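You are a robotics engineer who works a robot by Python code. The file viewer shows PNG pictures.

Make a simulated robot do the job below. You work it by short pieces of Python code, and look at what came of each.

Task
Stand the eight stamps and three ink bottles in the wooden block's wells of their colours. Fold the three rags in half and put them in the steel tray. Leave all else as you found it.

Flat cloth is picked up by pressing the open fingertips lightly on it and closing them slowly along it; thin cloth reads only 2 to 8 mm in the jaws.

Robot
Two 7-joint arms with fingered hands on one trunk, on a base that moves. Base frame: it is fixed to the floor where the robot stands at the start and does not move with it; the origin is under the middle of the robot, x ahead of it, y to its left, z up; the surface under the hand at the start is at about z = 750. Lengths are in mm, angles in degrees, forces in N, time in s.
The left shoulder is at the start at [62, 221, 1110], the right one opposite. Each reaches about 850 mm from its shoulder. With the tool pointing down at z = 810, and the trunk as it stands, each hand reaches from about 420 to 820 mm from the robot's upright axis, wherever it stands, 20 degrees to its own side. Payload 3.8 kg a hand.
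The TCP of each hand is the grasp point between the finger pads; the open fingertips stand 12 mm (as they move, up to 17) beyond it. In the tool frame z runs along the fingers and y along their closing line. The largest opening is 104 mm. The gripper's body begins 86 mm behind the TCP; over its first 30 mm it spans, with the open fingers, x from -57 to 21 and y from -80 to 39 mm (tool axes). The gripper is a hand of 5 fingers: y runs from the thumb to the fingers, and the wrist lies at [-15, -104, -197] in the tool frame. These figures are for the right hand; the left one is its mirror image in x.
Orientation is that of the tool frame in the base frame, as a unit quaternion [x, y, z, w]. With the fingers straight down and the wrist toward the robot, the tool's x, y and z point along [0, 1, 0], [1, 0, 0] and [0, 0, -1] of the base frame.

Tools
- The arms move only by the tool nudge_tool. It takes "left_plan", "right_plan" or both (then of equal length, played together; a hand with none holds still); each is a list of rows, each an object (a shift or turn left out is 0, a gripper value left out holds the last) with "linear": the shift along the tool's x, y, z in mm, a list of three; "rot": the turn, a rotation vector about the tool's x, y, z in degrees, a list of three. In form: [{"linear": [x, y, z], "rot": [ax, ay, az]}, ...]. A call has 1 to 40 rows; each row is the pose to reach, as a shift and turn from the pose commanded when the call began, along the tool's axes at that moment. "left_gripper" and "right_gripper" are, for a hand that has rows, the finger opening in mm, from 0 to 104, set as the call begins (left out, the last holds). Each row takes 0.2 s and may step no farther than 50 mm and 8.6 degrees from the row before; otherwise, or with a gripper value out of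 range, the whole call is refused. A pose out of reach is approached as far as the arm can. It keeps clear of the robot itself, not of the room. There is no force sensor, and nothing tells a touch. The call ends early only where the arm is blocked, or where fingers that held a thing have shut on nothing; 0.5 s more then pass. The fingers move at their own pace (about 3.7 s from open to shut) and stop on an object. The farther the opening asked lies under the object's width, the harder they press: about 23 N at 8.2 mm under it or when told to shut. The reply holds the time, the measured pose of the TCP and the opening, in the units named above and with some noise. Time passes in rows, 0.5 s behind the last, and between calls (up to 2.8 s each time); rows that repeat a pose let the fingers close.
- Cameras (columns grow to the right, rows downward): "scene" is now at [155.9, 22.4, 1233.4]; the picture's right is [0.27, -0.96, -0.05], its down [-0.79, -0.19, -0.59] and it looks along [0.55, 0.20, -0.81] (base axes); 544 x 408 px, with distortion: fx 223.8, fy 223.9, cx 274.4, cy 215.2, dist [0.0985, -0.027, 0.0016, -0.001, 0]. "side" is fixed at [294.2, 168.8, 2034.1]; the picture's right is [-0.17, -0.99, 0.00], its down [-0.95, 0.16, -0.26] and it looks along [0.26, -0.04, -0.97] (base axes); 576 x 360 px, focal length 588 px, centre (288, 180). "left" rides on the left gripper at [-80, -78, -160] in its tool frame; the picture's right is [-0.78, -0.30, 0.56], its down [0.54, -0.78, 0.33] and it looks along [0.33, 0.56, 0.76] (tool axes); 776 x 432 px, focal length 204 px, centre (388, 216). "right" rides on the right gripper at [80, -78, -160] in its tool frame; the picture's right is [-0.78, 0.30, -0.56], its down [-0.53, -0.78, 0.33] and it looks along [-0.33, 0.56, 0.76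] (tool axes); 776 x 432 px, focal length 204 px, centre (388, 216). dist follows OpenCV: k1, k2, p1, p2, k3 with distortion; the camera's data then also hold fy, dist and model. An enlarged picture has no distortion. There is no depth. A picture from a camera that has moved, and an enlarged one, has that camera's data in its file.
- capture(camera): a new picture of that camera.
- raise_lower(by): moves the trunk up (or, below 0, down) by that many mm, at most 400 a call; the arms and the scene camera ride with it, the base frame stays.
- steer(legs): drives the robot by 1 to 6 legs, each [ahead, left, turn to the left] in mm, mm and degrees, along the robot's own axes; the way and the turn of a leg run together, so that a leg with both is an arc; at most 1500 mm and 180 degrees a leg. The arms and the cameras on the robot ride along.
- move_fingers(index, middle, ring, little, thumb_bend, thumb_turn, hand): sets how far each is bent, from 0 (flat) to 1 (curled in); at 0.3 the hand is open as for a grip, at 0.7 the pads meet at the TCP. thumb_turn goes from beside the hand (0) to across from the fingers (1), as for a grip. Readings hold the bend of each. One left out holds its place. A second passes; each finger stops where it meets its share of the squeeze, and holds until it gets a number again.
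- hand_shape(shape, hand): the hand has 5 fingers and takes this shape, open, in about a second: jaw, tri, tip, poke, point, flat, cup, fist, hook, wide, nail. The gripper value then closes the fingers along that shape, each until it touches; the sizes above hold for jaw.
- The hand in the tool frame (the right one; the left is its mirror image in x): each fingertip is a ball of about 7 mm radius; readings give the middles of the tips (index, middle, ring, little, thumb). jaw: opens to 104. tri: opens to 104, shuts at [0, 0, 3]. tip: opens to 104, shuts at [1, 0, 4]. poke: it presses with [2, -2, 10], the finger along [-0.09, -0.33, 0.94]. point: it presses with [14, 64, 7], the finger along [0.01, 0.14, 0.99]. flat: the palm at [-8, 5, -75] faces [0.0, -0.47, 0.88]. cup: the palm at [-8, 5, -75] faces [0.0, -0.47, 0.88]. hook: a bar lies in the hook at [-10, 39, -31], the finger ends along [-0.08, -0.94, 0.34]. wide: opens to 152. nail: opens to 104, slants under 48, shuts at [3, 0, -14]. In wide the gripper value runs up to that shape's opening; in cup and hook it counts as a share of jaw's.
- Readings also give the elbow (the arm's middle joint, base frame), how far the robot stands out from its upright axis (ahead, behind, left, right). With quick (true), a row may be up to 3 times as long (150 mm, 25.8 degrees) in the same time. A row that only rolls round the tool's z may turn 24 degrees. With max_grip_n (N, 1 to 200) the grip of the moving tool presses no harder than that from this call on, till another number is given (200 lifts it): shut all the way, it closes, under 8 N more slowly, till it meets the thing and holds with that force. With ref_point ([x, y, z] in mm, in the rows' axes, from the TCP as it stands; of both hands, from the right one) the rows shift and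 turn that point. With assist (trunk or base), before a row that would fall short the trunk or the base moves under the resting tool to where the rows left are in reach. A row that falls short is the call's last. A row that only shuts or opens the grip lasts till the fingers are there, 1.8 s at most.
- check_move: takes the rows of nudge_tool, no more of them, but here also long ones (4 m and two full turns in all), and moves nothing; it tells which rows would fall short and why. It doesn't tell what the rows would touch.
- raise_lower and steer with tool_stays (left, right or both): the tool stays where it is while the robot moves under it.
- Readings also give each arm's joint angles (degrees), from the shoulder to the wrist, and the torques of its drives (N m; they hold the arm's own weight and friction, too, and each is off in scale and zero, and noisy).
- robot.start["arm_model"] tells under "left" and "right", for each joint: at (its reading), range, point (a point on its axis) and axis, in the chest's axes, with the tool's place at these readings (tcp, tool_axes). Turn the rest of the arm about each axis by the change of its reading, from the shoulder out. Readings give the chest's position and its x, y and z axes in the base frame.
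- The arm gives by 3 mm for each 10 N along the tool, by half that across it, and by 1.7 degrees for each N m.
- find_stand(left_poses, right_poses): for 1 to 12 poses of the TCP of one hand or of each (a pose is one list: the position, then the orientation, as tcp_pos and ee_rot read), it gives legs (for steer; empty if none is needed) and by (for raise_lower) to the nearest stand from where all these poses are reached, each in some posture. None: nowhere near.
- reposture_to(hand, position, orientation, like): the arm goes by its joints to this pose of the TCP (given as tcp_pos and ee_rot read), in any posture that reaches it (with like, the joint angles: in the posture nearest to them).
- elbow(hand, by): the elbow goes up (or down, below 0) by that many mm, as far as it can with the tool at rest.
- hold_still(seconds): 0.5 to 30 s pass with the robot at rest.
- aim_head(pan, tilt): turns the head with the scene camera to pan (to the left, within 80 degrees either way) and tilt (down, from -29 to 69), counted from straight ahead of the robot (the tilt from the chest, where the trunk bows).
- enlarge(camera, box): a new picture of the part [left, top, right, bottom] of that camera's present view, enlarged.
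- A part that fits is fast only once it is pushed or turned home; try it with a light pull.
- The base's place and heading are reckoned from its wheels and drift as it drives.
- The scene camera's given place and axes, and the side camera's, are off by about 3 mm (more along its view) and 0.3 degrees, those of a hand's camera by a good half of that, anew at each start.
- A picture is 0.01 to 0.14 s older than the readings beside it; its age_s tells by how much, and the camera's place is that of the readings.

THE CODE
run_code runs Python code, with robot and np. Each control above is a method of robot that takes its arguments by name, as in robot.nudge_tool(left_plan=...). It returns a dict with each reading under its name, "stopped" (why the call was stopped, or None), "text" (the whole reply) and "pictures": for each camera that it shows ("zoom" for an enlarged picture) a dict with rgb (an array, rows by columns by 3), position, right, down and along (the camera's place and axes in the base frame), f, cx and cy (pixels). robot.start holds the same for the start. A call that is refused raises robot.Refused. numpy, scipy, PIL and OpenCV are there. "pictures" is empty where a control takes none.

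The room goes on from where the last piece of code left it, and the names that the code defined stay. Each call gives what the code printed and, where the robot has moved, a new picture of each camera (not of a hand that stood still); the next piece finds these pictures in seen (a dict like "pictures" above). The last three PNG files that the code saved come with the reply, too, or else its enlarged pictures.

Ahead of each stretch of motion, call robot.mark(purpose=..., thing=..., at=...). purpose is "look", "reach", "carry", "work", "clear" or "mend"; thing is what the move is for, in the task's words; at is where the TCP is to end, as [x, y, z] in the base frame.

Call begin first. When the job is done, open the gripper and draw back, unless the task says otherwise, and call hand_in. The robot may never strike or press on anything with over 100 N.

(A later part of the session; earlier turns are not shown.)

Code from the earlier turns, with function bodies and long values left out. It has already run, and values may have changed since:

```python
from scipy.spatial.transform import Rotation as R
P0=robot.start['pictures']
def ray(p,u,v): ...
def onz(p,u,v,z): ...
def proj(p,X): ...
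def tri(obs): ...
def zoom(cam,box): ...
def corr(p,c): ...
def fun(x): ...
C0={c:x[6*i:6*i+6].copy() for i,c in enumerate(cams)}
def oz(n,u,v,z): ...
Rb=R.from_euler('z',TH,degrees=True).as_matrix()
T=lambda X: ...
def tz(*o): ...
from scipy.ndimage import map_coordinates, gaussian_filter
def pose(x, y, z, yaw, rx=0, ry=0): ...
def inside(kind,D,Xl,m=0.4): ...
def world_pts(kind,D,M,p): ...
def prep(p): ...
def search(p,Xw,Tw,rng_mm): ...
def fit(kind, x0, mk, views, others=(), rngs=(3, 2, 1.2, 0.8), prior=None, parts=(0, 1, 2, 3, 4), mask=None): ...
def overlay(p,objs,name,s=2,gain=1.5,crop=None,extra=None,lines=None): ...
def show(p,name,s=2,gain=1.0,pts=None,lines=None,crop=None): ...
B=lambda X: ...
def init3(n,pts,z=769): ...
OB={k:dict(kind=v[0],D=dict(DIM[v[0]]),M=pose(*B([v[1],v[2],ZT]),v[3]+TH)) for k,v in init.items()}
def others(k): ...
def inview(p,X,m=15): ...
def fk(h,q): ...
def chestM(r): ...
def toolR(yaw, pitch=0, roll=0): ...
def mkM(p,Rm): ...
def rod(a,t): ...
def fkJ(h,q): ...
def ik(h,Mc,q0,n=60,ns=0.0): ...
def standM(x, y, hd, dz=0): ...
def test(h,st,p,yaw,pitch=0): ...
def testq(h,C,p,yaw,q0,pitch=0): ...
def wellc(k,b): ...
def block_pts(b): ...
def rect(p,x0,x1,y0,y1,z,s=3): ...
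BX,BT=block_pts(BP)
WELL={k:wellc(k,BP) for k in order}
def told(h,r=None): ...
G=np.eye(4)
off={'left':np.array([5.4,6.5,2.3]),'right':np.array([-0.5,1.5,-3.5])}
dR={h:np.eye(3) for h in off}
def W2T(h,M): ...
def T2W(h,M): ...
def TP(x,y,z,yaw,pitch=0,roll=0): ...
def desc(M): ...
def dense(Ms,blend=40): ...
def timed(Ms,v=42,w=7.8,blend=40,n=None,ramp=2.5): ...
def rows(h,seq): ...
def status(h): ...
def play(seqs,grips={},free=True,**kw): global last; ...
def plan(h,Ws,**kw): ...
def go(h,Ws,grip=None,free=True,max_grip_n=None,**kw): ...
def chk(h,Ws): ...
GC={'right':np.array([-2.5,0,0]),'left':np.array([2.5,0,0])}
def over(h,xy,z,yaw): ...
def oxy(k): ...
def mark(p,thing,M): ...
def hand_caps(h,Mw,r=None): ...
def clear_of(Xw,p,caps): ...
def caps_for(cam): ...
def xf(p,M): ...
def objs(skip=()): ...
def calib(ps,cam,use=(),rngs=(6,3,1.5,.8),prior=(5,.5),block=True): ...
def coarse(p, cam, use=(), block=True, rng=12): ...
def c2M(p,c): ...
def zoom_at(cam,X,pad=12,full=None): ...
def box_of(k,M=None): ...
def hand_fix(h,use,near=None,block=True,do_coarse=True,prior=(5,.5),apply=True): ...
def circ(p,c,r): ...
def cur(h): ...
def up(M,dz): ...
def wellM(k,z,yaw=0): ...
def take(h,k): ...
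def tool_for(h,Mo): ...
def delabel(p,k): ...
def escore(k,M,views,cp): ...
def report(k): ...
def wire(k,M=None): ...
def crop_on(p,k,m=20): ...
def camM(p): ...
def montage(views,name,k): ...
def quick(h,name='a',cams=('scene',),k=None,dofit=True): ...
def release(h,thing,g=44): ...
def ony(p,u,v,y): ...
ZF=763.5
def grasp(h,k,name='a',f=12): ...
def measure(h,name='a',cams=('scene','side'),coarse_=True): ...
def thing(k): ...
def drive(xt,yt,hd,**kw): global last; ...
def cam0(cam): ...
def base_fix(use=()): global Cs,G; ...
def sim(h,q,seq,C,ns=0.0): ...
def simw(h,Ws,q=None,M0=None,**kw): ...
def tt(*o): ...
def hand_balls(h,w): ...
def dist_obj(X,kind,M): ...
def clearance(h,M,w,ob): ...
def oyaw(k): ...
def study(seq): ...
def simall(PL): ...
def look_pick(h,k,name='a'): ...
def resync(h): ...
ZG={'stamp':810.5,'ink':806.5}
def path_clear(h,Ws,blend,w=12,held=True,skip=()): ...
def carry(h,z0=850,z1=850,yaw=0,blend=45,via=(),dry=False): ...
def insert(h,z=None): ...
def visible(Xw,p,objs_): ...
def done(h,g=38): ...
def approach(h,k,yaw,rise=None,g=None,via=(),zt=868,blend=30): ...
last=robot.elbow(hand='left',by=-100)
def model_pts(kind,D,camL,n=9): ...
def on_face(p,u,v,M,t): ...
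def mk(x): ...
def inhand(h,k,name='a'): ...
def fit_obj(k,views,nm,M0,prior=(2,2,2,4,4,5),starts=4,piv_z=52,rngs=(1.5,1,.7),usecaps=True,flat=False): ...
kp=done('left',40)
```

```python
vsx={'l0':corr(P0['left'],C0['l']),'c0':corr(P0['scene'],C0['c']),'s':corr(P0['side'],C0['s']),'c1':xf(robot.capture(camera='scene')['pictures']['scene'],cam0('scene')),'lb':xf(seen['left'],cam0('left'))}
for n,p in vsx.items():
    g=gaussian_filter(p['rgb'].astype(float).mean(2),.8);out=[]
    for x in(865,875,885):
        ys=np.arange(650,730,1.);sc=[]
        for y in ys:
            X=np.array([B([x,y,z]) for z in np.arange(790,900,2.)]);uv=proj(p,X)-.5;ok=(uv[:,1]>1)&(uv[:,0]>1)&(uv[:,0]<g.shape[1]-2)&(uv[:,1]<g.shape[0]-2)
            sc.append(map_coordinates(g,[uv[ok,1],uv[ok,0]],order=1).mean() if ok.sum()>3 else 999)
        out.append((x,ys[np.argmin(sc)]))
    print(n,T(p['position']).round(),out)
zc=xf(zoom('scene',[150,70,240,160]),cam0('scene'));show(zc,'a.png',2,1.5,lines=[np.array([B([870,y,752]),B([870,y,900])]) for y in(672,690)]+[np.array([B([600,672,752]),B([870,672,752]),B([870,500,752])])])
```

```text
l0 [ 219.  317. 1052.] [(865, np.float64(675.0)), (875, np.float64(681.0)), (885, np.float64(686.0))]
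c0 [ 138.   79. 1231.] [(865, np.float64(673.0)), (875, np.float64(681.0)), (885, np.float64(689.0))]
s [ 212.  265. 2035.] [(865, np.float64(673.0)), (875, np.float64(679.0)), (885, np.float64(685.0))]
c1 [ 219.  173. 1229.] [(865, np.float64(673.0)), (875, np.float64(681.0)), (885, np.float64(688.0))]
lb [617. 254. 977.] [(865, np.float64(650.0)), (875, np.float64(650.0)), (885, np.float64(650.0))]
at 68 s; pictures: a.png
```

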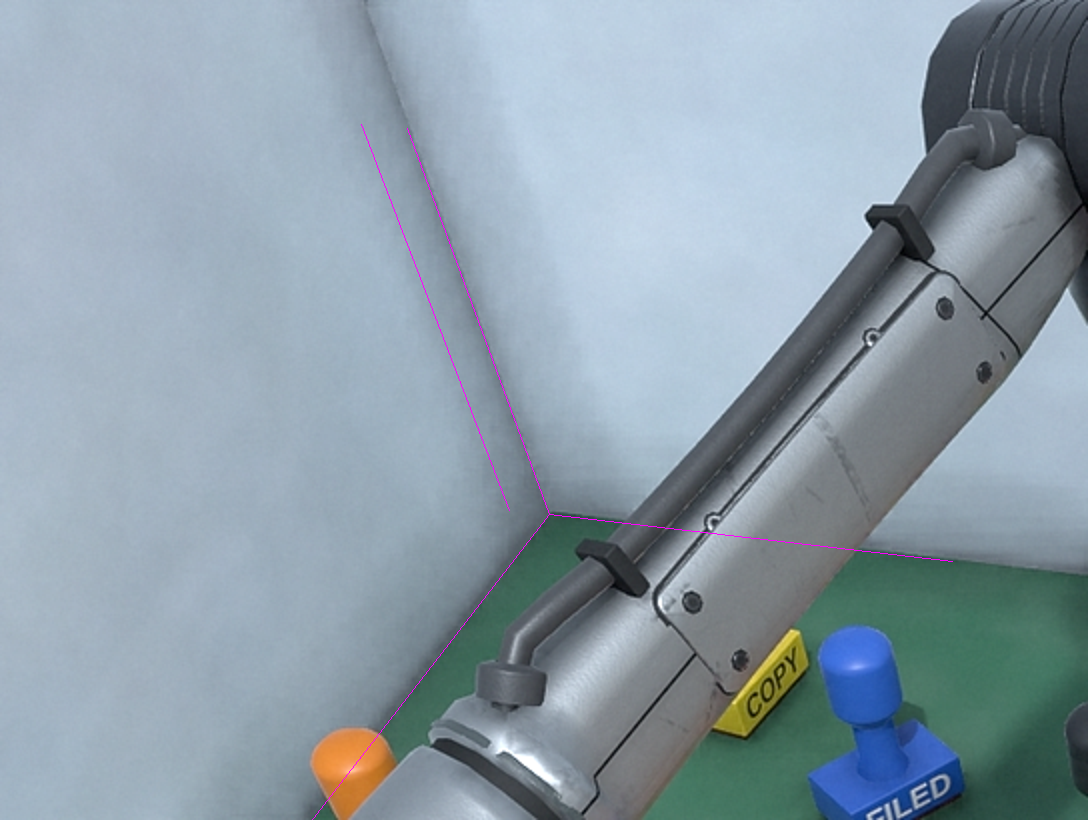

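```python
ROLL={}
def over(h,xy,z,yaw,roll=None):
    roll=ROLL.get(h,0) if roll is None else roll
    M=TP(xy[0],xy[1],z-4,yaw,0,roll); M[:3,3]-=M[:3,:3]@(GC[h]+[0,0,4]); return M
def wall_gap(M,w=40):
    Bs=np.r_[hand_balls('left',w),[[45,10,-90,14],[35,-30,-115,22],[15,-55,-140,40],[15,-104,-197,50]]];X=(Bs[:,:3]@M[:3,:3].T+M[:3,3])@Rb
    g=674-X[:,1]-Bs[:,3]-1.5;return g[:-2].min().round(),g[-2:].min().round()
rest={n:(o['kind'],o['M']) for n,o in OB.items() if n!='orange'};rest['ink_blue']=('ink',wellM('ink_blue',ZF))
for yaw,roll in((10,0),(0,8),(-10,12),(-10,15),(-20,15),(-25,18),(0,15)):
    M=over('left',oxy('orange'),ZG['stamp'],yaw,roll);Bm=over('left',WELL['orange'],822,yaw+27,roll)
    print(yaw,roll,'wall',wall_gap(M),'place clr',round(clearance('left',Bm,36,rest)[0]));q=simw('left',[up(cur('left'),50),up(M,58),M]);simw('left',[up(M,90),up(Bm,80),Bm],q,M)
```

```text
10 0 wall (np.float64(4.0), np.float64(19.0)) place clr 3
  q [ 35.  50.  -8.  84.  43. -68.  12.] maxerr 0.1 minmargin 38 elbow [235. 594. 949.] y range 447.0 597.0 zmin 949.0 wrist [ 557.  608. 1013.]
  q [  68.   20.  -66.   95.   21. -109.   92.] maxerr 0.1 minmargin 0 elbow [372. 444. 965.] y range 443.0 601.0 zmin 934.0 wrist [ 527.  160. 1025.]
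0 8 wall (np.float64(17.0), np.float64(29.0)) place clr 3
  q [ 36.  52. -12.  85.  44. -67.   2.] maxerr 0.1 minmargin 38 elbow [233. 599. 955.] y range 447.0 602.0 zmin 953.0 wrist [ 558.  599. 1012.]
  q [  68.   18.  -65.   93.   20. -109.   78.] maxerr 0.1 minmargin 0 elbow [374. 434. 964.] y range 433.0 605.0 zmin 940.0 wrist [ 532.  152. 1024.]
-10 12 wall (np.float64(26.0), np.float64(24.0)) place clr 3
  q [ 35.  53. -12.  86.  48. -64.  -9.] maxerr 0.1 minmargin 38 elbow [228. 603. 958.] y range 447.0 607.0 zmin 955.0 wrist [ 553.  603. 1011.]
  q [  57.   13.  -53.   95.    5. -108.   58.] maxerr 0.1 minmargin 0 elbow [348. 412. 921.] y range 409.0 610.0 zmin 921.0 wrist [ 526.  154. 1022.]
-10 15 wall (np.float64(27.0), np.float64(35.0)) place clr 3
  q [ 34.  54. -13.  88.  45. -63.  -7.] maxerr 0.1 minmargin 38 elbow [226. 605. 959.] y range 447.0 608.0 zmin 955.0 wrist [ 552.  593. 1009.]
  q [  65.   16.  -63.   93.   14. -108.   64.] maxerr 0.2 minmargin 0 elbow [369. 424. 952.] y range 422.0 611.0 zmin 942.0 wrist [ 529.  144. 1020.]
-20 15 wall (np.float64(31.0), np.float64(15.0)) place clr 3
  q [ 34.  54. -11.  85.  54. -62. -22.] maxerr 0.1 minmargin 38 elbow [223. 607. 960.] y range 447.0 610.0 zmin 956.0 wrist [ 549.  613. 1009.]
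  q [  55.   14.  -52.   97.    4. -104.   48.] maxerr 0.1 minmargin 3 elbow [342. 418. 916.] y range 415.0 614.0 zmin 916.0 wrist [ 518.  160. 1020.]
-25 18 wall (np.float64(34.0), np.float64(15.0)) place clr 2
  q [ 32.  55. -11.  86.  55. -60. -27.] maxerr 0.1 minmargin 38 elbow [218. 609. 961.] y range 447.0 613.0 zmin 956.0 wrist [ 545.  613. 1006.]
  q [  55.   14.  -53.   98.    4. -103.   43.] maxerr 0.1 minmargin 5 elbow [341. 420. 915.] y range 416.0 617.0 zmin 915.0 wrist [ 514.  159. 1018.]
0 15 wall (np.float64(21.0), np.float64(48.0)) place clr 1
  q [ 36.  53. -16.  88.  37. -67.   6.] maxerr 0.1 minmargin 38 elbow [233. 600. 957.] y range 447.0 603.0 zmin 954.0 wrist [ 558.  574. 1009.]
  q [  78.   16.  -77.   87.   30. -109.   82.] maxerr 0.2 minmargin 0 elbow [ 395.  424. 1003.] y range 424.0 606.0 zmin 944.0 wrist [ 543.  130. 1020.]
at 68 s; pictures: none, as the robot has not moved
```

```python
kp=done('left',38)
ROLL['left']=8
if approach('left','orange',-3,rise=55): ps=look_pick('left','orange')
vw=quick(None,name='b',cams=('scene','side'),k=kp);OB[kp]['M']=wellM(kp,ZF)
```

```text
t 69.5 n 1 stopped None
left world [729.5 249.6 818.9 -45.3   0.7  -1.7] grip 38.4 err [ 0.7  0.2 -0.8] [ 0.3 -0.2  0.2] q [62, 18, -32, 66, 53, -70, -25] elbow [362. 447. 954.]
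clearance ((np.float64(4.968220224769283), 'ink_blue', array([728.9, 249.2, 819.8])), 5, 17)
  q [ 36.  52. -11.  85.  46. -66.  -2.] maxerr 0.1 minmargin 38 elbow [232. 600. 956.] y range 447.0 604.0 zmin 955.0 wrist [ 557.  604. 1012.]
t 72.6 n 13 stopped None
left world [653.3 606.7 840.6  -2.9   0.4   8.3] grip 38.4 err [ 0.2  0.5 -0.8] [ 0.3 -0.1  0.1] q [38, 54, -11, 87, 47, -70, -1] elbow [234. 605. 966.]
left visual tool [659.4 610.6 834.4  -2.9  -1.2   7.1] change [ 6.1  3.9 -6.3] res 0.06 [62, 62]
scores [0.88, 0.88, 0.88, 0.88] x [ 0.8  0.2 -0.7 -0.  -0.   1.2] [88, 93]
ink_blue obj-well [  0.8   0.5 -10.8] yaw -88.8 tilt [-0.1  0. ]
at 73 s; pictures: scene, left, side, a.png, b.png
```

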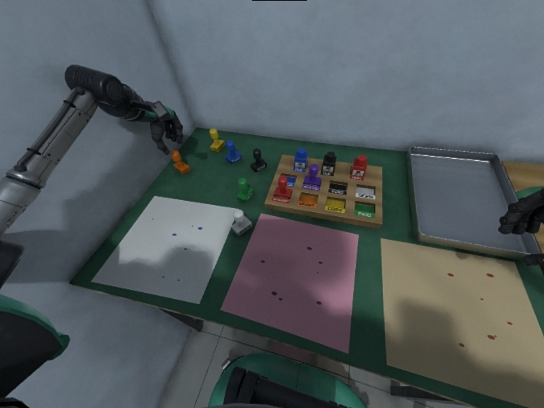

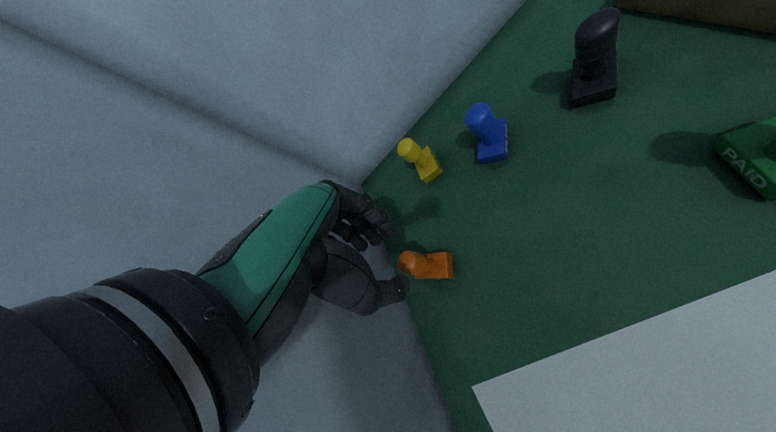

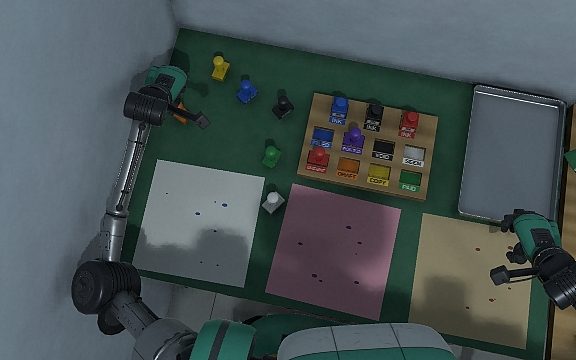

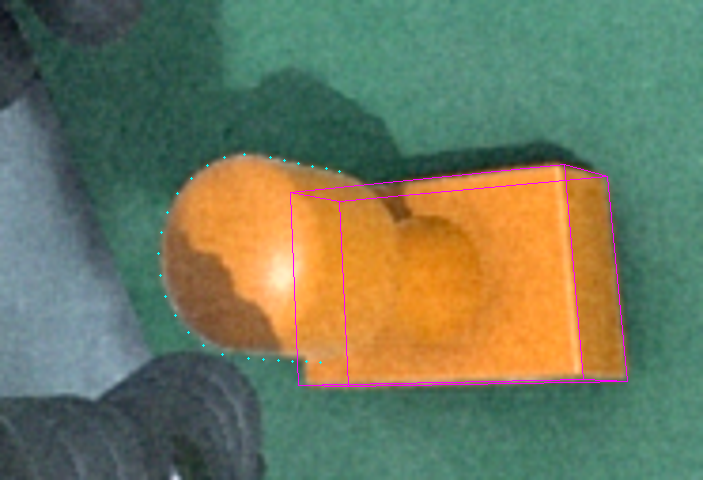

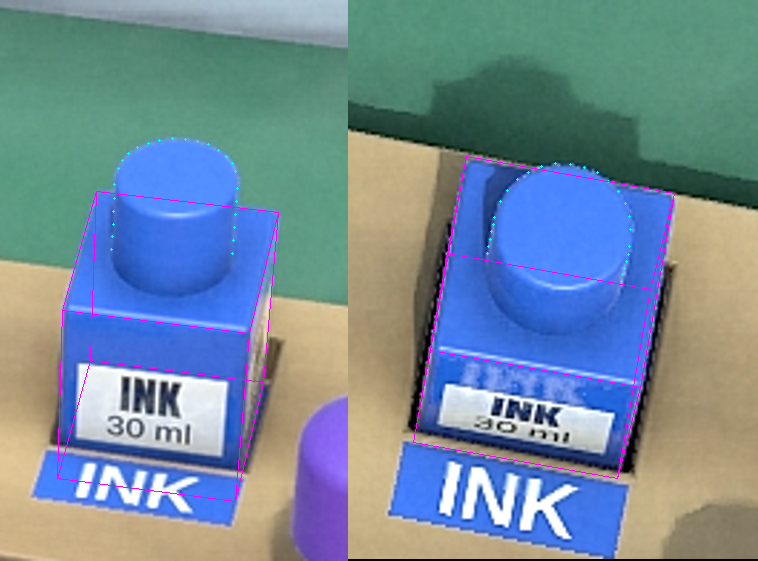

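```python
def hand_fix(h,use,near=None,block=True,do_coarse=True,prior=(5,.5),apply=True,wide=False):
    full=robot.capture(camera=h)['pictures'][h]; A=cam0(h)
    raw=[zoom_at(h,near if near is not None else np.concatenate([box_of(k) for k in use]),full=full)]
    if block:
        zb=zoom_at(h,BX,full=full)
        if zb is not None: raw.append(zb)
    if wide: raw.append(zoom(h,[360,0,776,300]))
    ps=[xf(p,A) for p in raw]
    if do_coarse:
        A=mkM(coarse(ps[0],h,use,block),np.eye(3))@A; ps=[xf(p,A) for p in raw]
    c,e,n=calib(ps,h,use,rngs=(3,1.5,.8),prior=prior,block=block); A=c2M(ps[0],c)@A
    V=A@told(h); old=T2W(h,told(h))
    print(h,'visual tool',desc(V),'change',T(V[:3,3]-old[:3,3]).round(1),'res',e,n)
    if apply:
        Q=G@V; off[h]=told(h)[:3,3]-Q[:3,3]; dR[h]=Q[:3,:3].T@told(h)[:3,:3]
    return [xf(p,A) for p in raw],V
def look_pick(h,k,name='a'):
    use=[n for n in OB if np.linalg.norm(OB[n]['M'][:2,3]-OB[k]['M'][:2,3])<300]
    ps,V=hand_fix(h,use,near=np.concatenate([box_of(k)+d for d in([-40,-40,0],[40,40,0],[40,-40,0],[-40,40,0])]),wide=True)
    resync(h); montage([ps[0]],name,k); print('off',off[h],np.degrees(R.from_matrix(dR[h]).as_rotvec())); return ps
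off['left']=off['left']+B([4,3.4,-6.3]);dR['left']=R.from_rotvec(np.radians([-.3,.2,0])).as_matrix()
ps=look_pick('left','orange');overlay(ps[-1],objs(),'b.png',1.8,2)
```

```text
left visual tool [656.5 607.7 839.3  -3.2   0.1   8. ] change [ 1.1  0.6 -1.4] res 0.13 [84, 341, 341]
off [7.37 3.24 6.8 ] [-0.39  0.78 -0.39]
at 73 s; pictures: a.png, b.png
```

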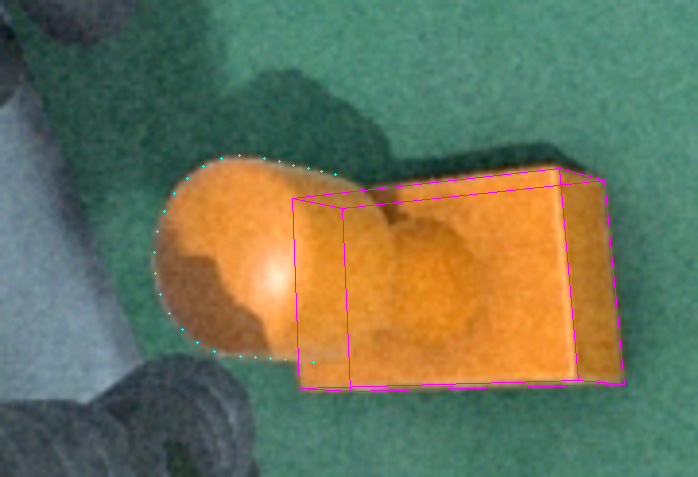

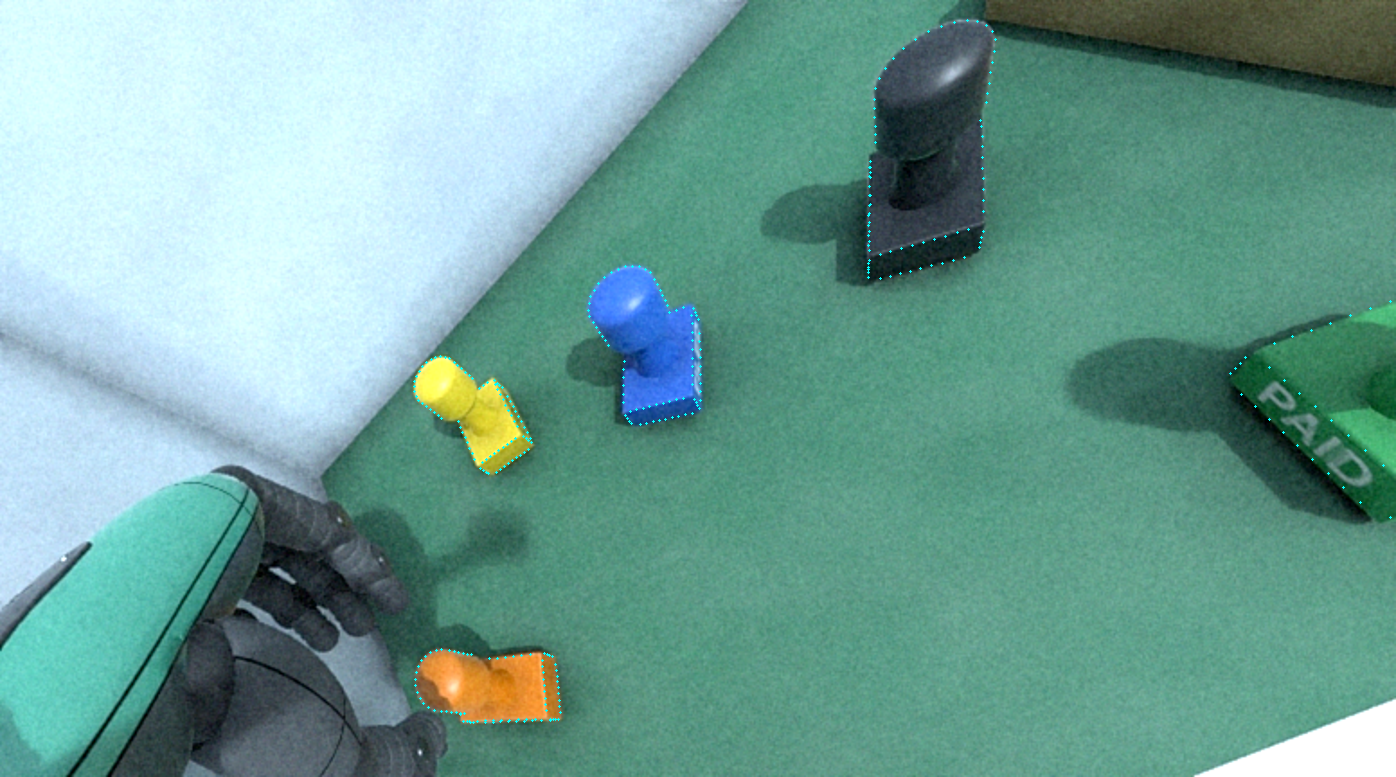

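```python
ZG['stamp']=811.5
grasp('left','orange',name='b',f=12)
if 8<last['left_grip_width']<22 and carry('left',840,852,blend=[50,30]): vw=measure('left')
```

```text
t 73.8 n 3 stopped None
left world [653.  605.9 811.3  -3.2   0.1   8. ] grip 38.4 err [-0.3 -0.1  0.4] [ 0.2  0.3 -0. ] q [35, 53, -11, 86, 46, -66, -1] elbow [226. 603. 957.]
t 75.4 n 1 stopped None
left world [653.  605.8 811.6  -3.2   0.1   8. ] grip 15.6 err [-0.4 -0.2  0.7] [ 0.2  0.3 -0. ] q [35, 53, -11, 86, 46, -66, -1] elbow [226. 603. 957.]
[[-5.8, 14.6, 4.5], [10.8, 15.8, 3.9], [28.0, 8.8, 0.2], [43.2, 11.6, -12.7], [-0.4, -16.2, 2.9]]
scores [0.89, 0.89, 0.89, 0.89, 0.83] x [ 0.4  0.8  0.   0.   0.  -0.3] [52]
knob in tool [ 4.8 -0.4  7.1]
clearance ((np.float64(17.010317883628357), 'red', array([619.5, 292.7, 908.6])), 86, 21)
  q [  72.   19.  -67.   95.   24. -109.   78.] maxerr 0.1 minmargin 0 elbow [381. 441. 981.] y range 439.0 608.0 zmin 944.0 wrist [ 527.  152. 1045.]
t 79.2 n 16 stopped None
left world [609.4 203.6 842.7  23.7  -3.7   7.1] grip 15.3 err [-0.6 -0.1  1.7] [-0.1  0.2 -0.3] q [71, 19, -66, 96, 23, -110, 77] elbow [378. 441. 978.]
left visual tool [608.3 204.  844.   24.   -4.3   7.8] change [-1.1  0.4  1.3] res 0.11 [103, 192]
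left visual tool [608.3 204.  844.   24.   -4.3   7.8] change [ 0.1 -0.   0.1] res 0.1 [107, 194]
scores [0.82, 0.82, 0.82, 0.82] x [ 0.8  0.7 -1.2  0.4  2.1 -0.8] [50, 71, 6]
orange obj-well [-3.8  1.4 10. ] yaw -0.9 tilt [ 2.9 -0.3]
at 79 s; pictures: scene, left, side, b.png, a.png
```

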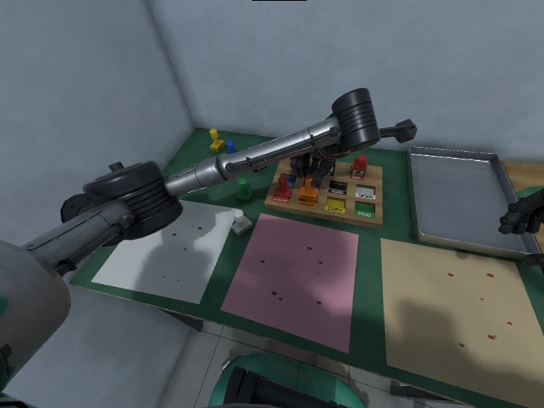

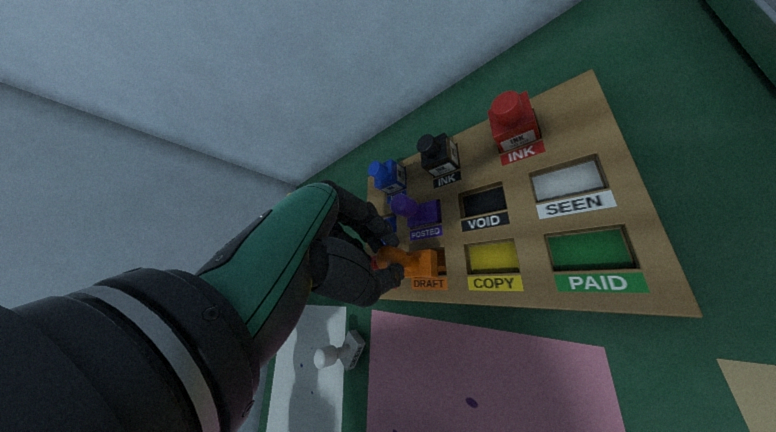

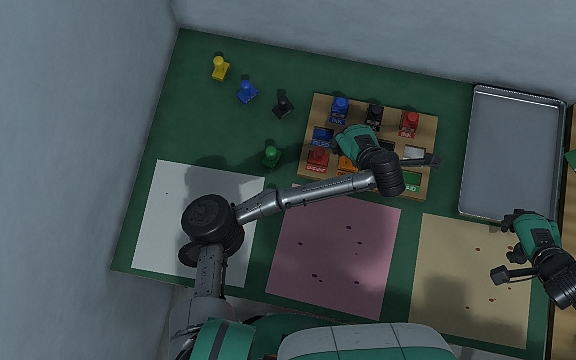

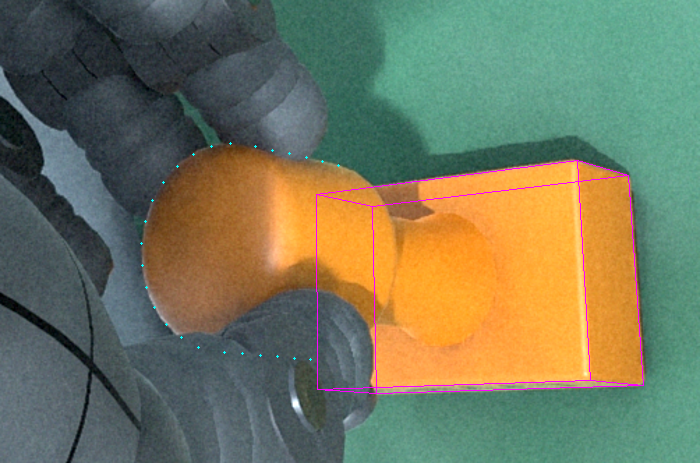

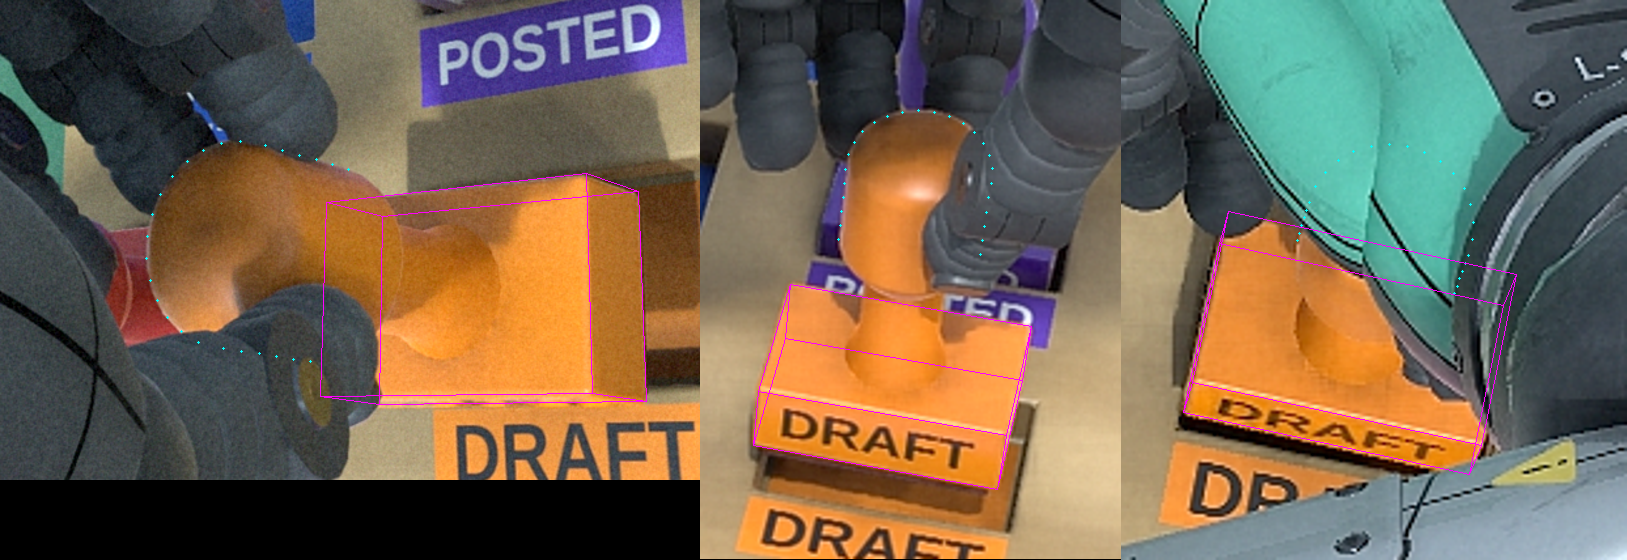

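```python
insert('left')
vw=quick('left',cams=('scene','side'))
rest={n:(o['kind'],o['M']) for n,o in OB.items() if n!='orange'}
print([(w,clearance('left',T2W('left',told('left')),w,rest)) for w in(28,31,34,38)])
```

```text
t 81.0 n 5 stopped None
left world [609.2 203.4 824.5  24.9  -1.7   7.4] grip 15.3 err [-0.4  0.4  2.1] [-0.1  0.1  0.1] q [68, 20, -68, 96, 20, -107, 80] elbow [372. 444. 968.]
left visual tool [609.2 203.2 824.8  24.9  -1.7   7.4] change [ 0.  -0.2  0.2] res 0.12 [97, 184]
scores [0.84, 0.84, 0.83, 0.83] x [-0.2  0.3 -0.   0.7 -0.3  0. ] [27, 36, 6]
orange obj-well [-0.2  1.  -9.5] yaw 0.1 tilt [ 0.1 -0.6]
[(28, (np.float64(8.12305165250211), 'purple')), (31, (np.float64(6.7917828924090955), 'purple')), (34, (np.float64(5.481653050829273), 'purple')), (38, (np.float64(3.7746028658225015), 'purple'))]
at 81 s; pictures: scene, left, side, a.png
```

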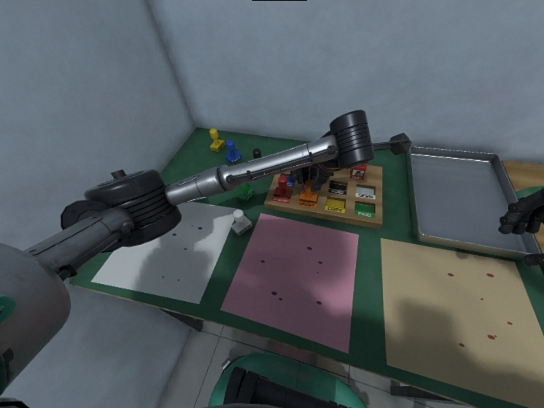

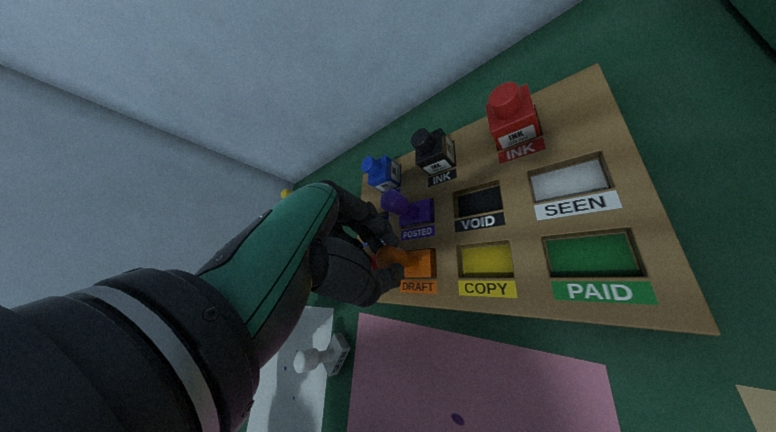

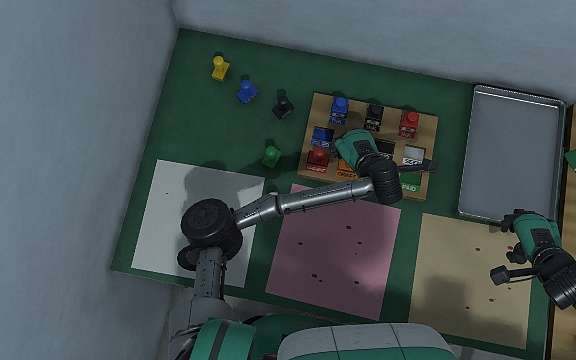

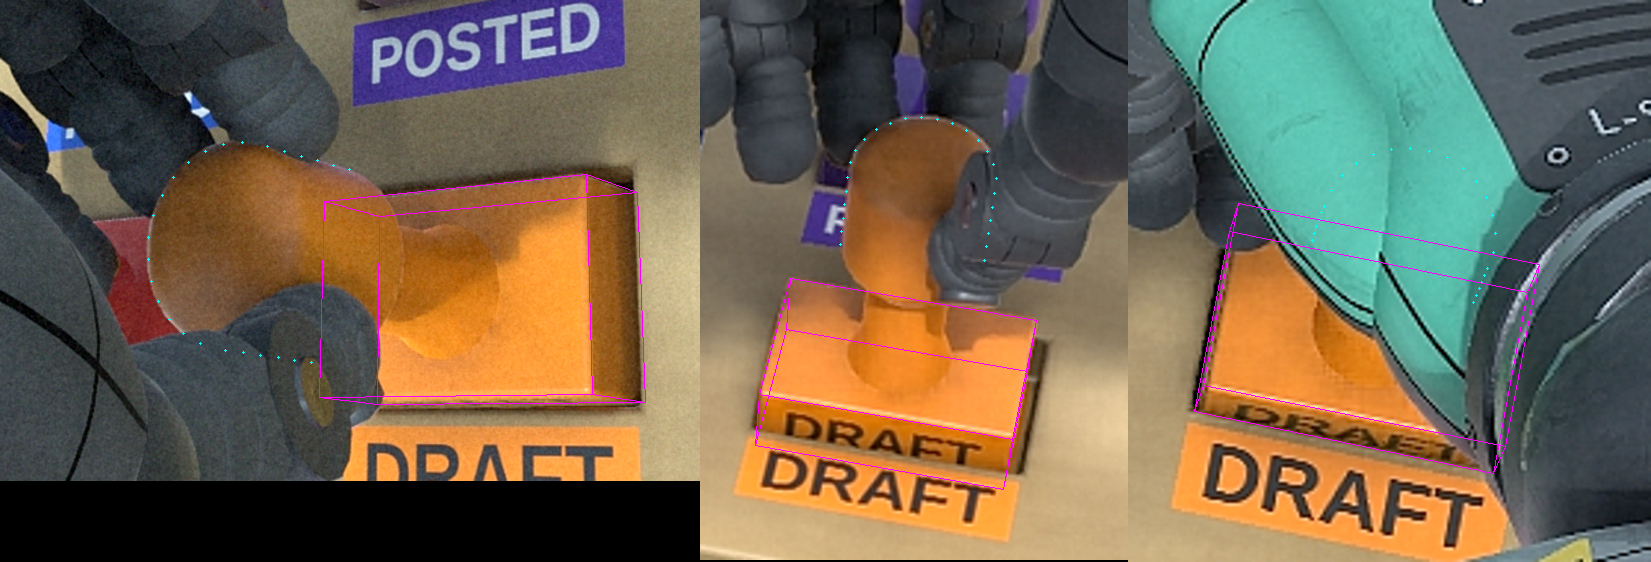

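```python
kp=done('left',34)
ROLL['left']=0
if approach('left','yellow',42,rise=50): ps=look_pick('left','yellow')
vw=quick(None,name='b',cams=('scene','side'),k=kp);OB[kp]['M']=wellM(kp,ZF)
```

```text
t 82.4 n 1 stopped None
left world [609.2 203.2 824.9  24.9  -1.7   7.4] grip 33.0 err [-0.4  0.4  2.2] [-0.1  0.1  0.1] q [68, 20, -68, 96, 20, -107, 80] elbow [372. 444. 968.]
clearance ((np.float64(4.2141940822471895), 'orange', array([609.7, 203. , 822.6])), 4, 16)
  q [ 76.  33. -52.  48.  29. -69.  55.] maxerr 0.1 minmargin 5 elbow [ 369.  509. 1016.] y range 442.0 531.0 zmin 970.0 wrist [ 698.  489. 1013.]
t 85.5 n 13 stopped None
left world [780.5 543.2 842.4  41.7  -0.2  -0.3] grip 33.0 err [-0.2 -0.   0.4] [-0.2  0.3 -0.3] q [78, 34, -51, 50, 30, -72, 54] elbow [ 367.  515. 1027.]
left visual tool [783.2 543.  841.7  42.   -0.2  -0. ] change [ 2.7 -0.2 -0.7] res 0.13 [123, 173, 65]
off [5.8  3.84 5.92] [-0.48 -0.35  0.06]
scores [0.88, 0.88, 0.88, 0.88] x [ 0.6  0.4 -0.3 -0.1  0.3 -0.2] [62, 60]
orange obj-well [  0.2   0.4 -10.4] yaw -0.2 tilt [0.2 0.2]
at 86 s; pictures: scene, left, side, a.png, b.png
```

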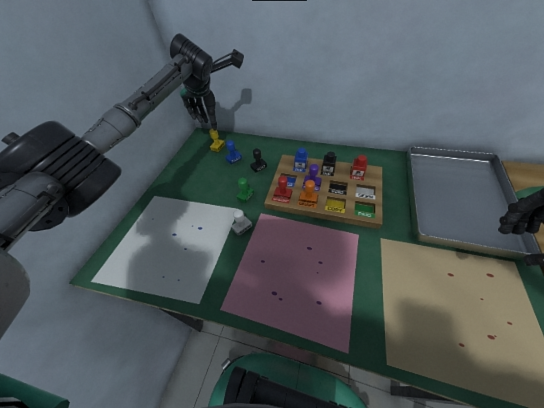

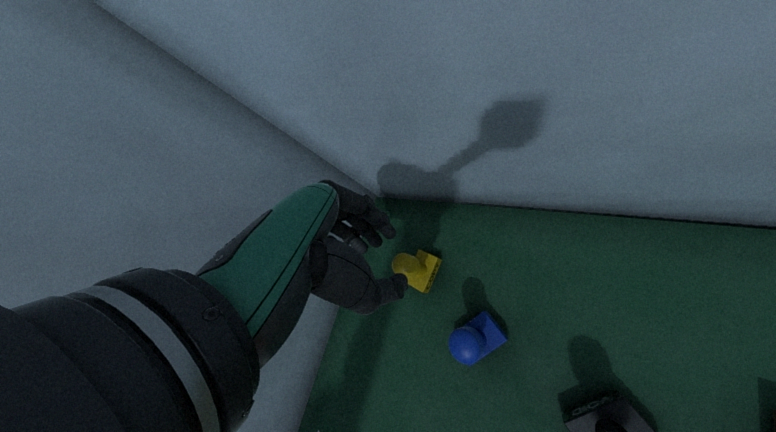

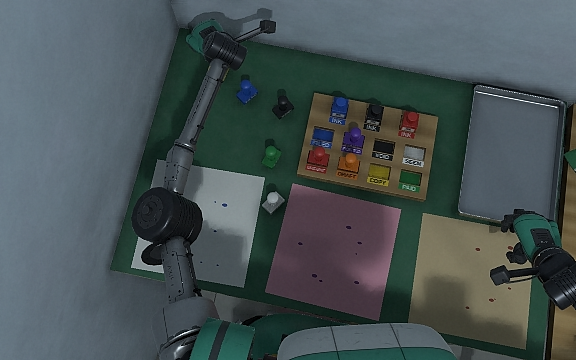

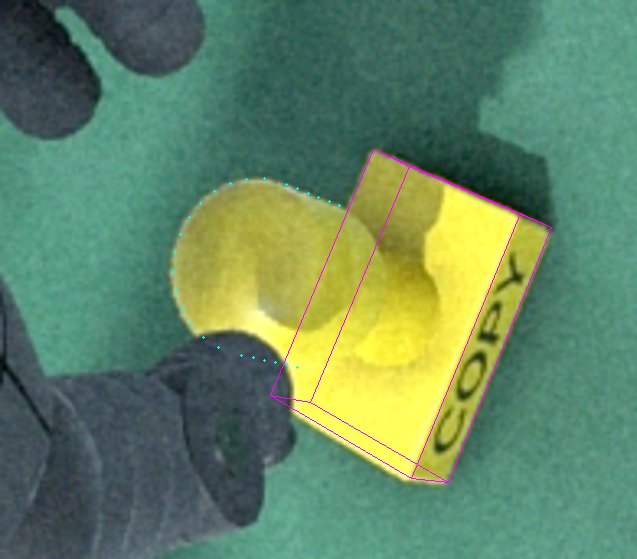

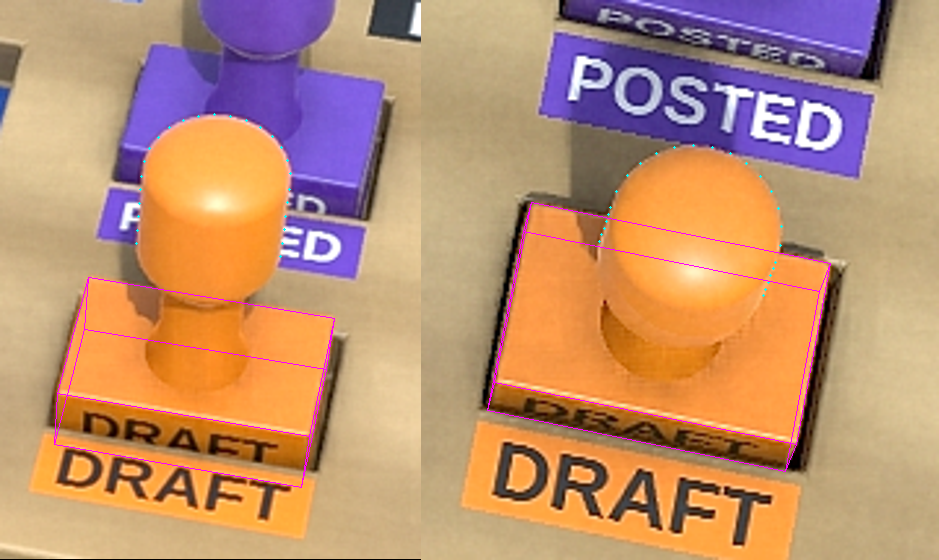

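```python
grasp('left','yellow',name='b',f=12)
if 8<last['left_grip_width']<22 and carry('left',845,852,blend=[30,30]): vw=measure('left')
```

```text
t 86.5 n 3 stopped None
left world [781.3 543.6 811.8  42.   -0.2   0.1] grip 33.0 err [0.8 0.1 0.3] [ 0.2  0.2 -0. ] q [75, 33, -52, 49, 29, -69, 55] elbow [ 365.  513. 1015.]
t 87.9 n 1 stopped None
left world [781.1 543.4 811.6  42.   -0.2   0.1] grip 16.0 err [0.5 0.  0.1] [ 0.2  0.2 -0. ] q [75, 33, -52, 49, 29, -69, 55] elbow [ 365.  513. 1015.]
[[-6.6, 13.8, 4.2], [11.2, 15.0, 4.3], [28.0, 8.5, -0.1], [42.7, 9.8, -11.8], [-0.1, -16.6, 2.9]]
scores [0.89, 0.89, 0.89, 0.89, 0.76] x [ 0.2  0.6  0.   0.   0.  -2. ] [61]
knob in tool [ 4.6 -0.8  6.4]
clearance ((np.float64(18.56989718421549), 'purple', array([645.3, 228.7, 909.8])), 39, 26)
  q [ 66.  28. -60. 101.  47. -71.  24.] maxerr 0.1 minmargin 33 elbow [358. 486. 969.] y range 484.0 551.0 zmin 969.0 wrist [ 535.  218. 1043.]
t 91.8 n 17 stopped None
left world [606.5 134.6 840.  -37.7   0.4   0.2] grip 12.9 err [ 1.4 -0.8 -1. ] [-0.1 -0.3  0.3] q [67, 28, -61, 100, 47, -71, 24] elbow [357. 487. 970.]
left visual tool [600.4 133.8 841.  -37.9  -0.1  -0.5] change [-6.1 -0.8  1. ] res 0.1 [68, 135]
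left visual tool [600.4 133.8 840.9 -37.9  -0.1  -0.5] change [-0. -0. -0.] res 0.05 [60, 125]
scores [0.84, 0.84, 0.84, 0.73] x [ 1.7 -0.1 -0.6  0.9  0.6  1.3] [58, 62, 2]
yellow obj-well [-3.9 -0.7  7.3] yaw 1.4 tilt [1.1 0.1]
at 92 s; pictures: scene, left, side, b.png, a.png
```

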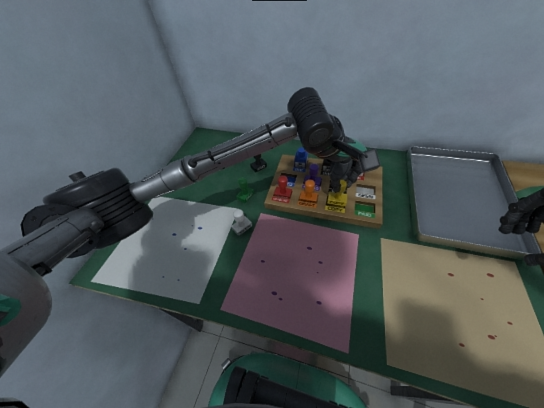

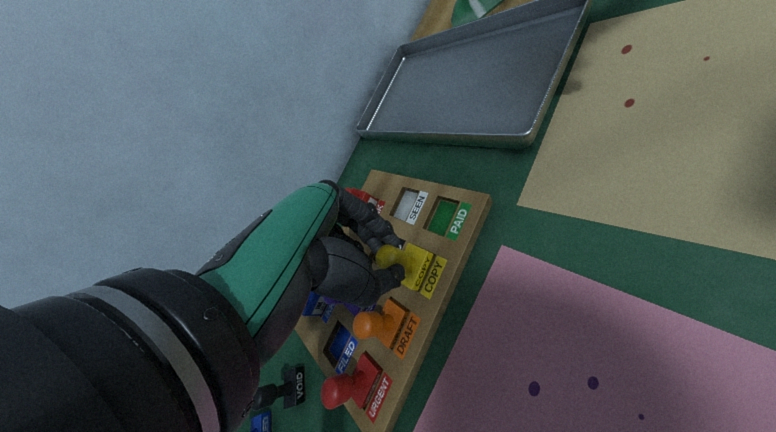

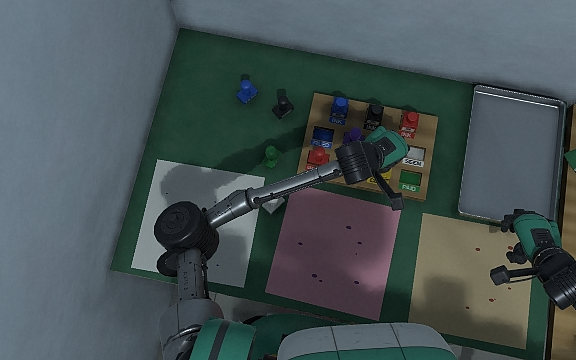

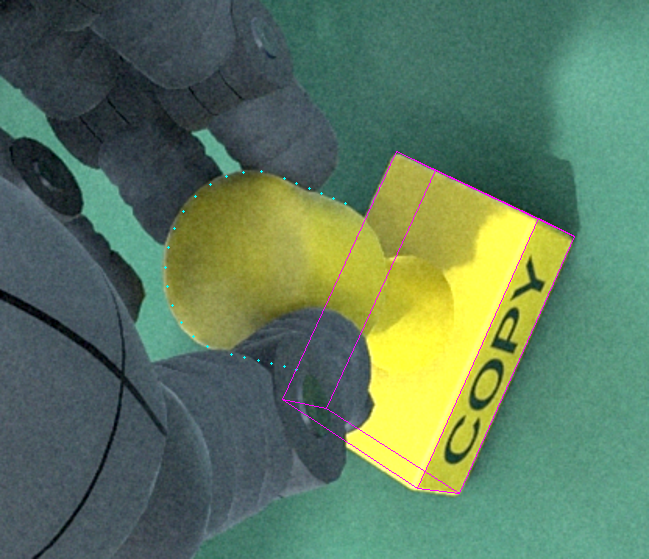

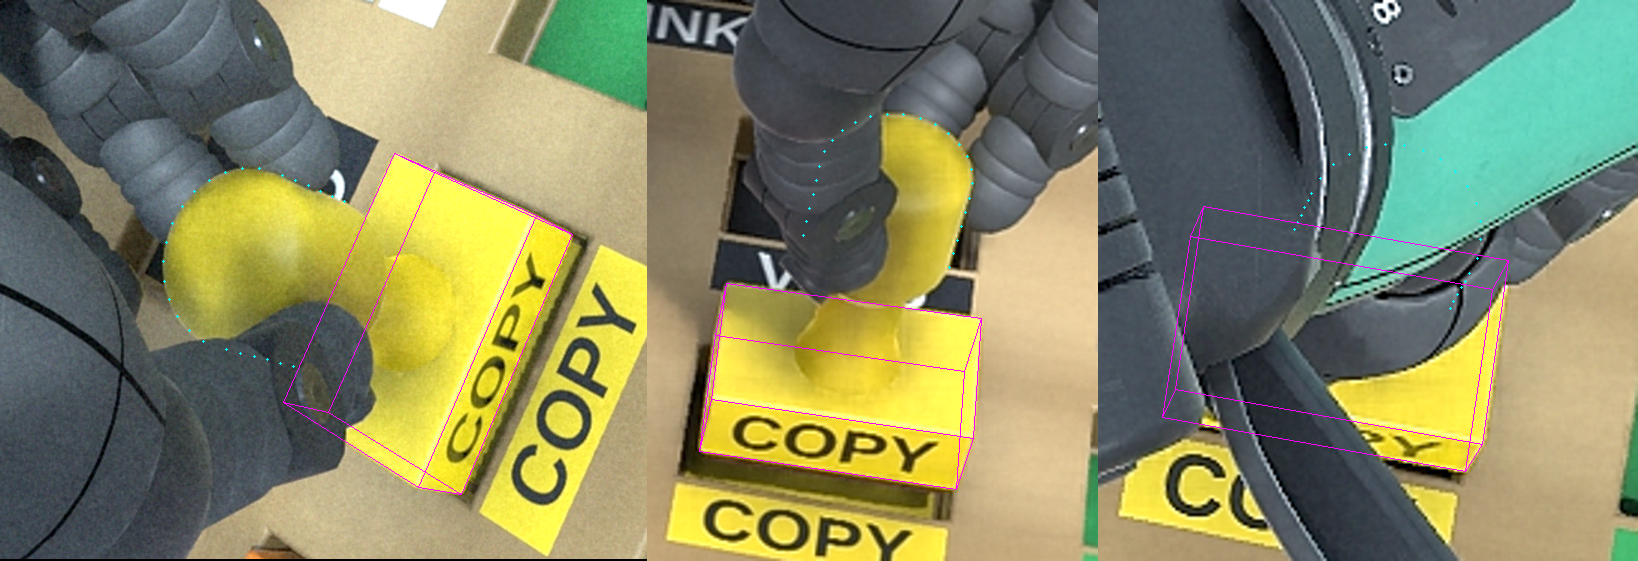

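```python
ZONE={'pick':(np.array([6.8,3.5,5.6]),R.from_rotvec(np.radians([-.45,.1,0])).as_matrix())}
def zone(h,z): off[h]=ZONE[z][0].copy();dR[h]=ZONE[z][1].copy()
insert('left')
vw=quick('left',cams=('scene',));ZONE['blk']=(off['left'].copy(),dR['left'].copy());print(ZONE['blk'][0])
```

```text
t 93.2 n 5 stopped None
left world [603.  133.7 823.3 -38.8   0.8  -0.1] grip 12.9 err [ 1.  -1.6 -1.1] [0.3 0.1 0.4] q [65, 28, -62, 100, 45, -68, 23] elbow [353. 487. 964.]
left visual tool [602.9 133.8 823.3 -38.8   0.9  -0.2] change [-0.1  0.1 -0. ] res 0.06 [53, 113]
scores [0.85, 0.85, 0.85, 0.85] x [-0.3  0.3  0.6 -0.2 -0.5 -0.1] [36, 41]
yellow obj-well [-0.3 -0.3 -9.6] yaw 0.3 tilt [-0.5 -0.2]
[11.91  2.25  5.  ]
at 93 s; pictures: scene, left, side, a.png
```

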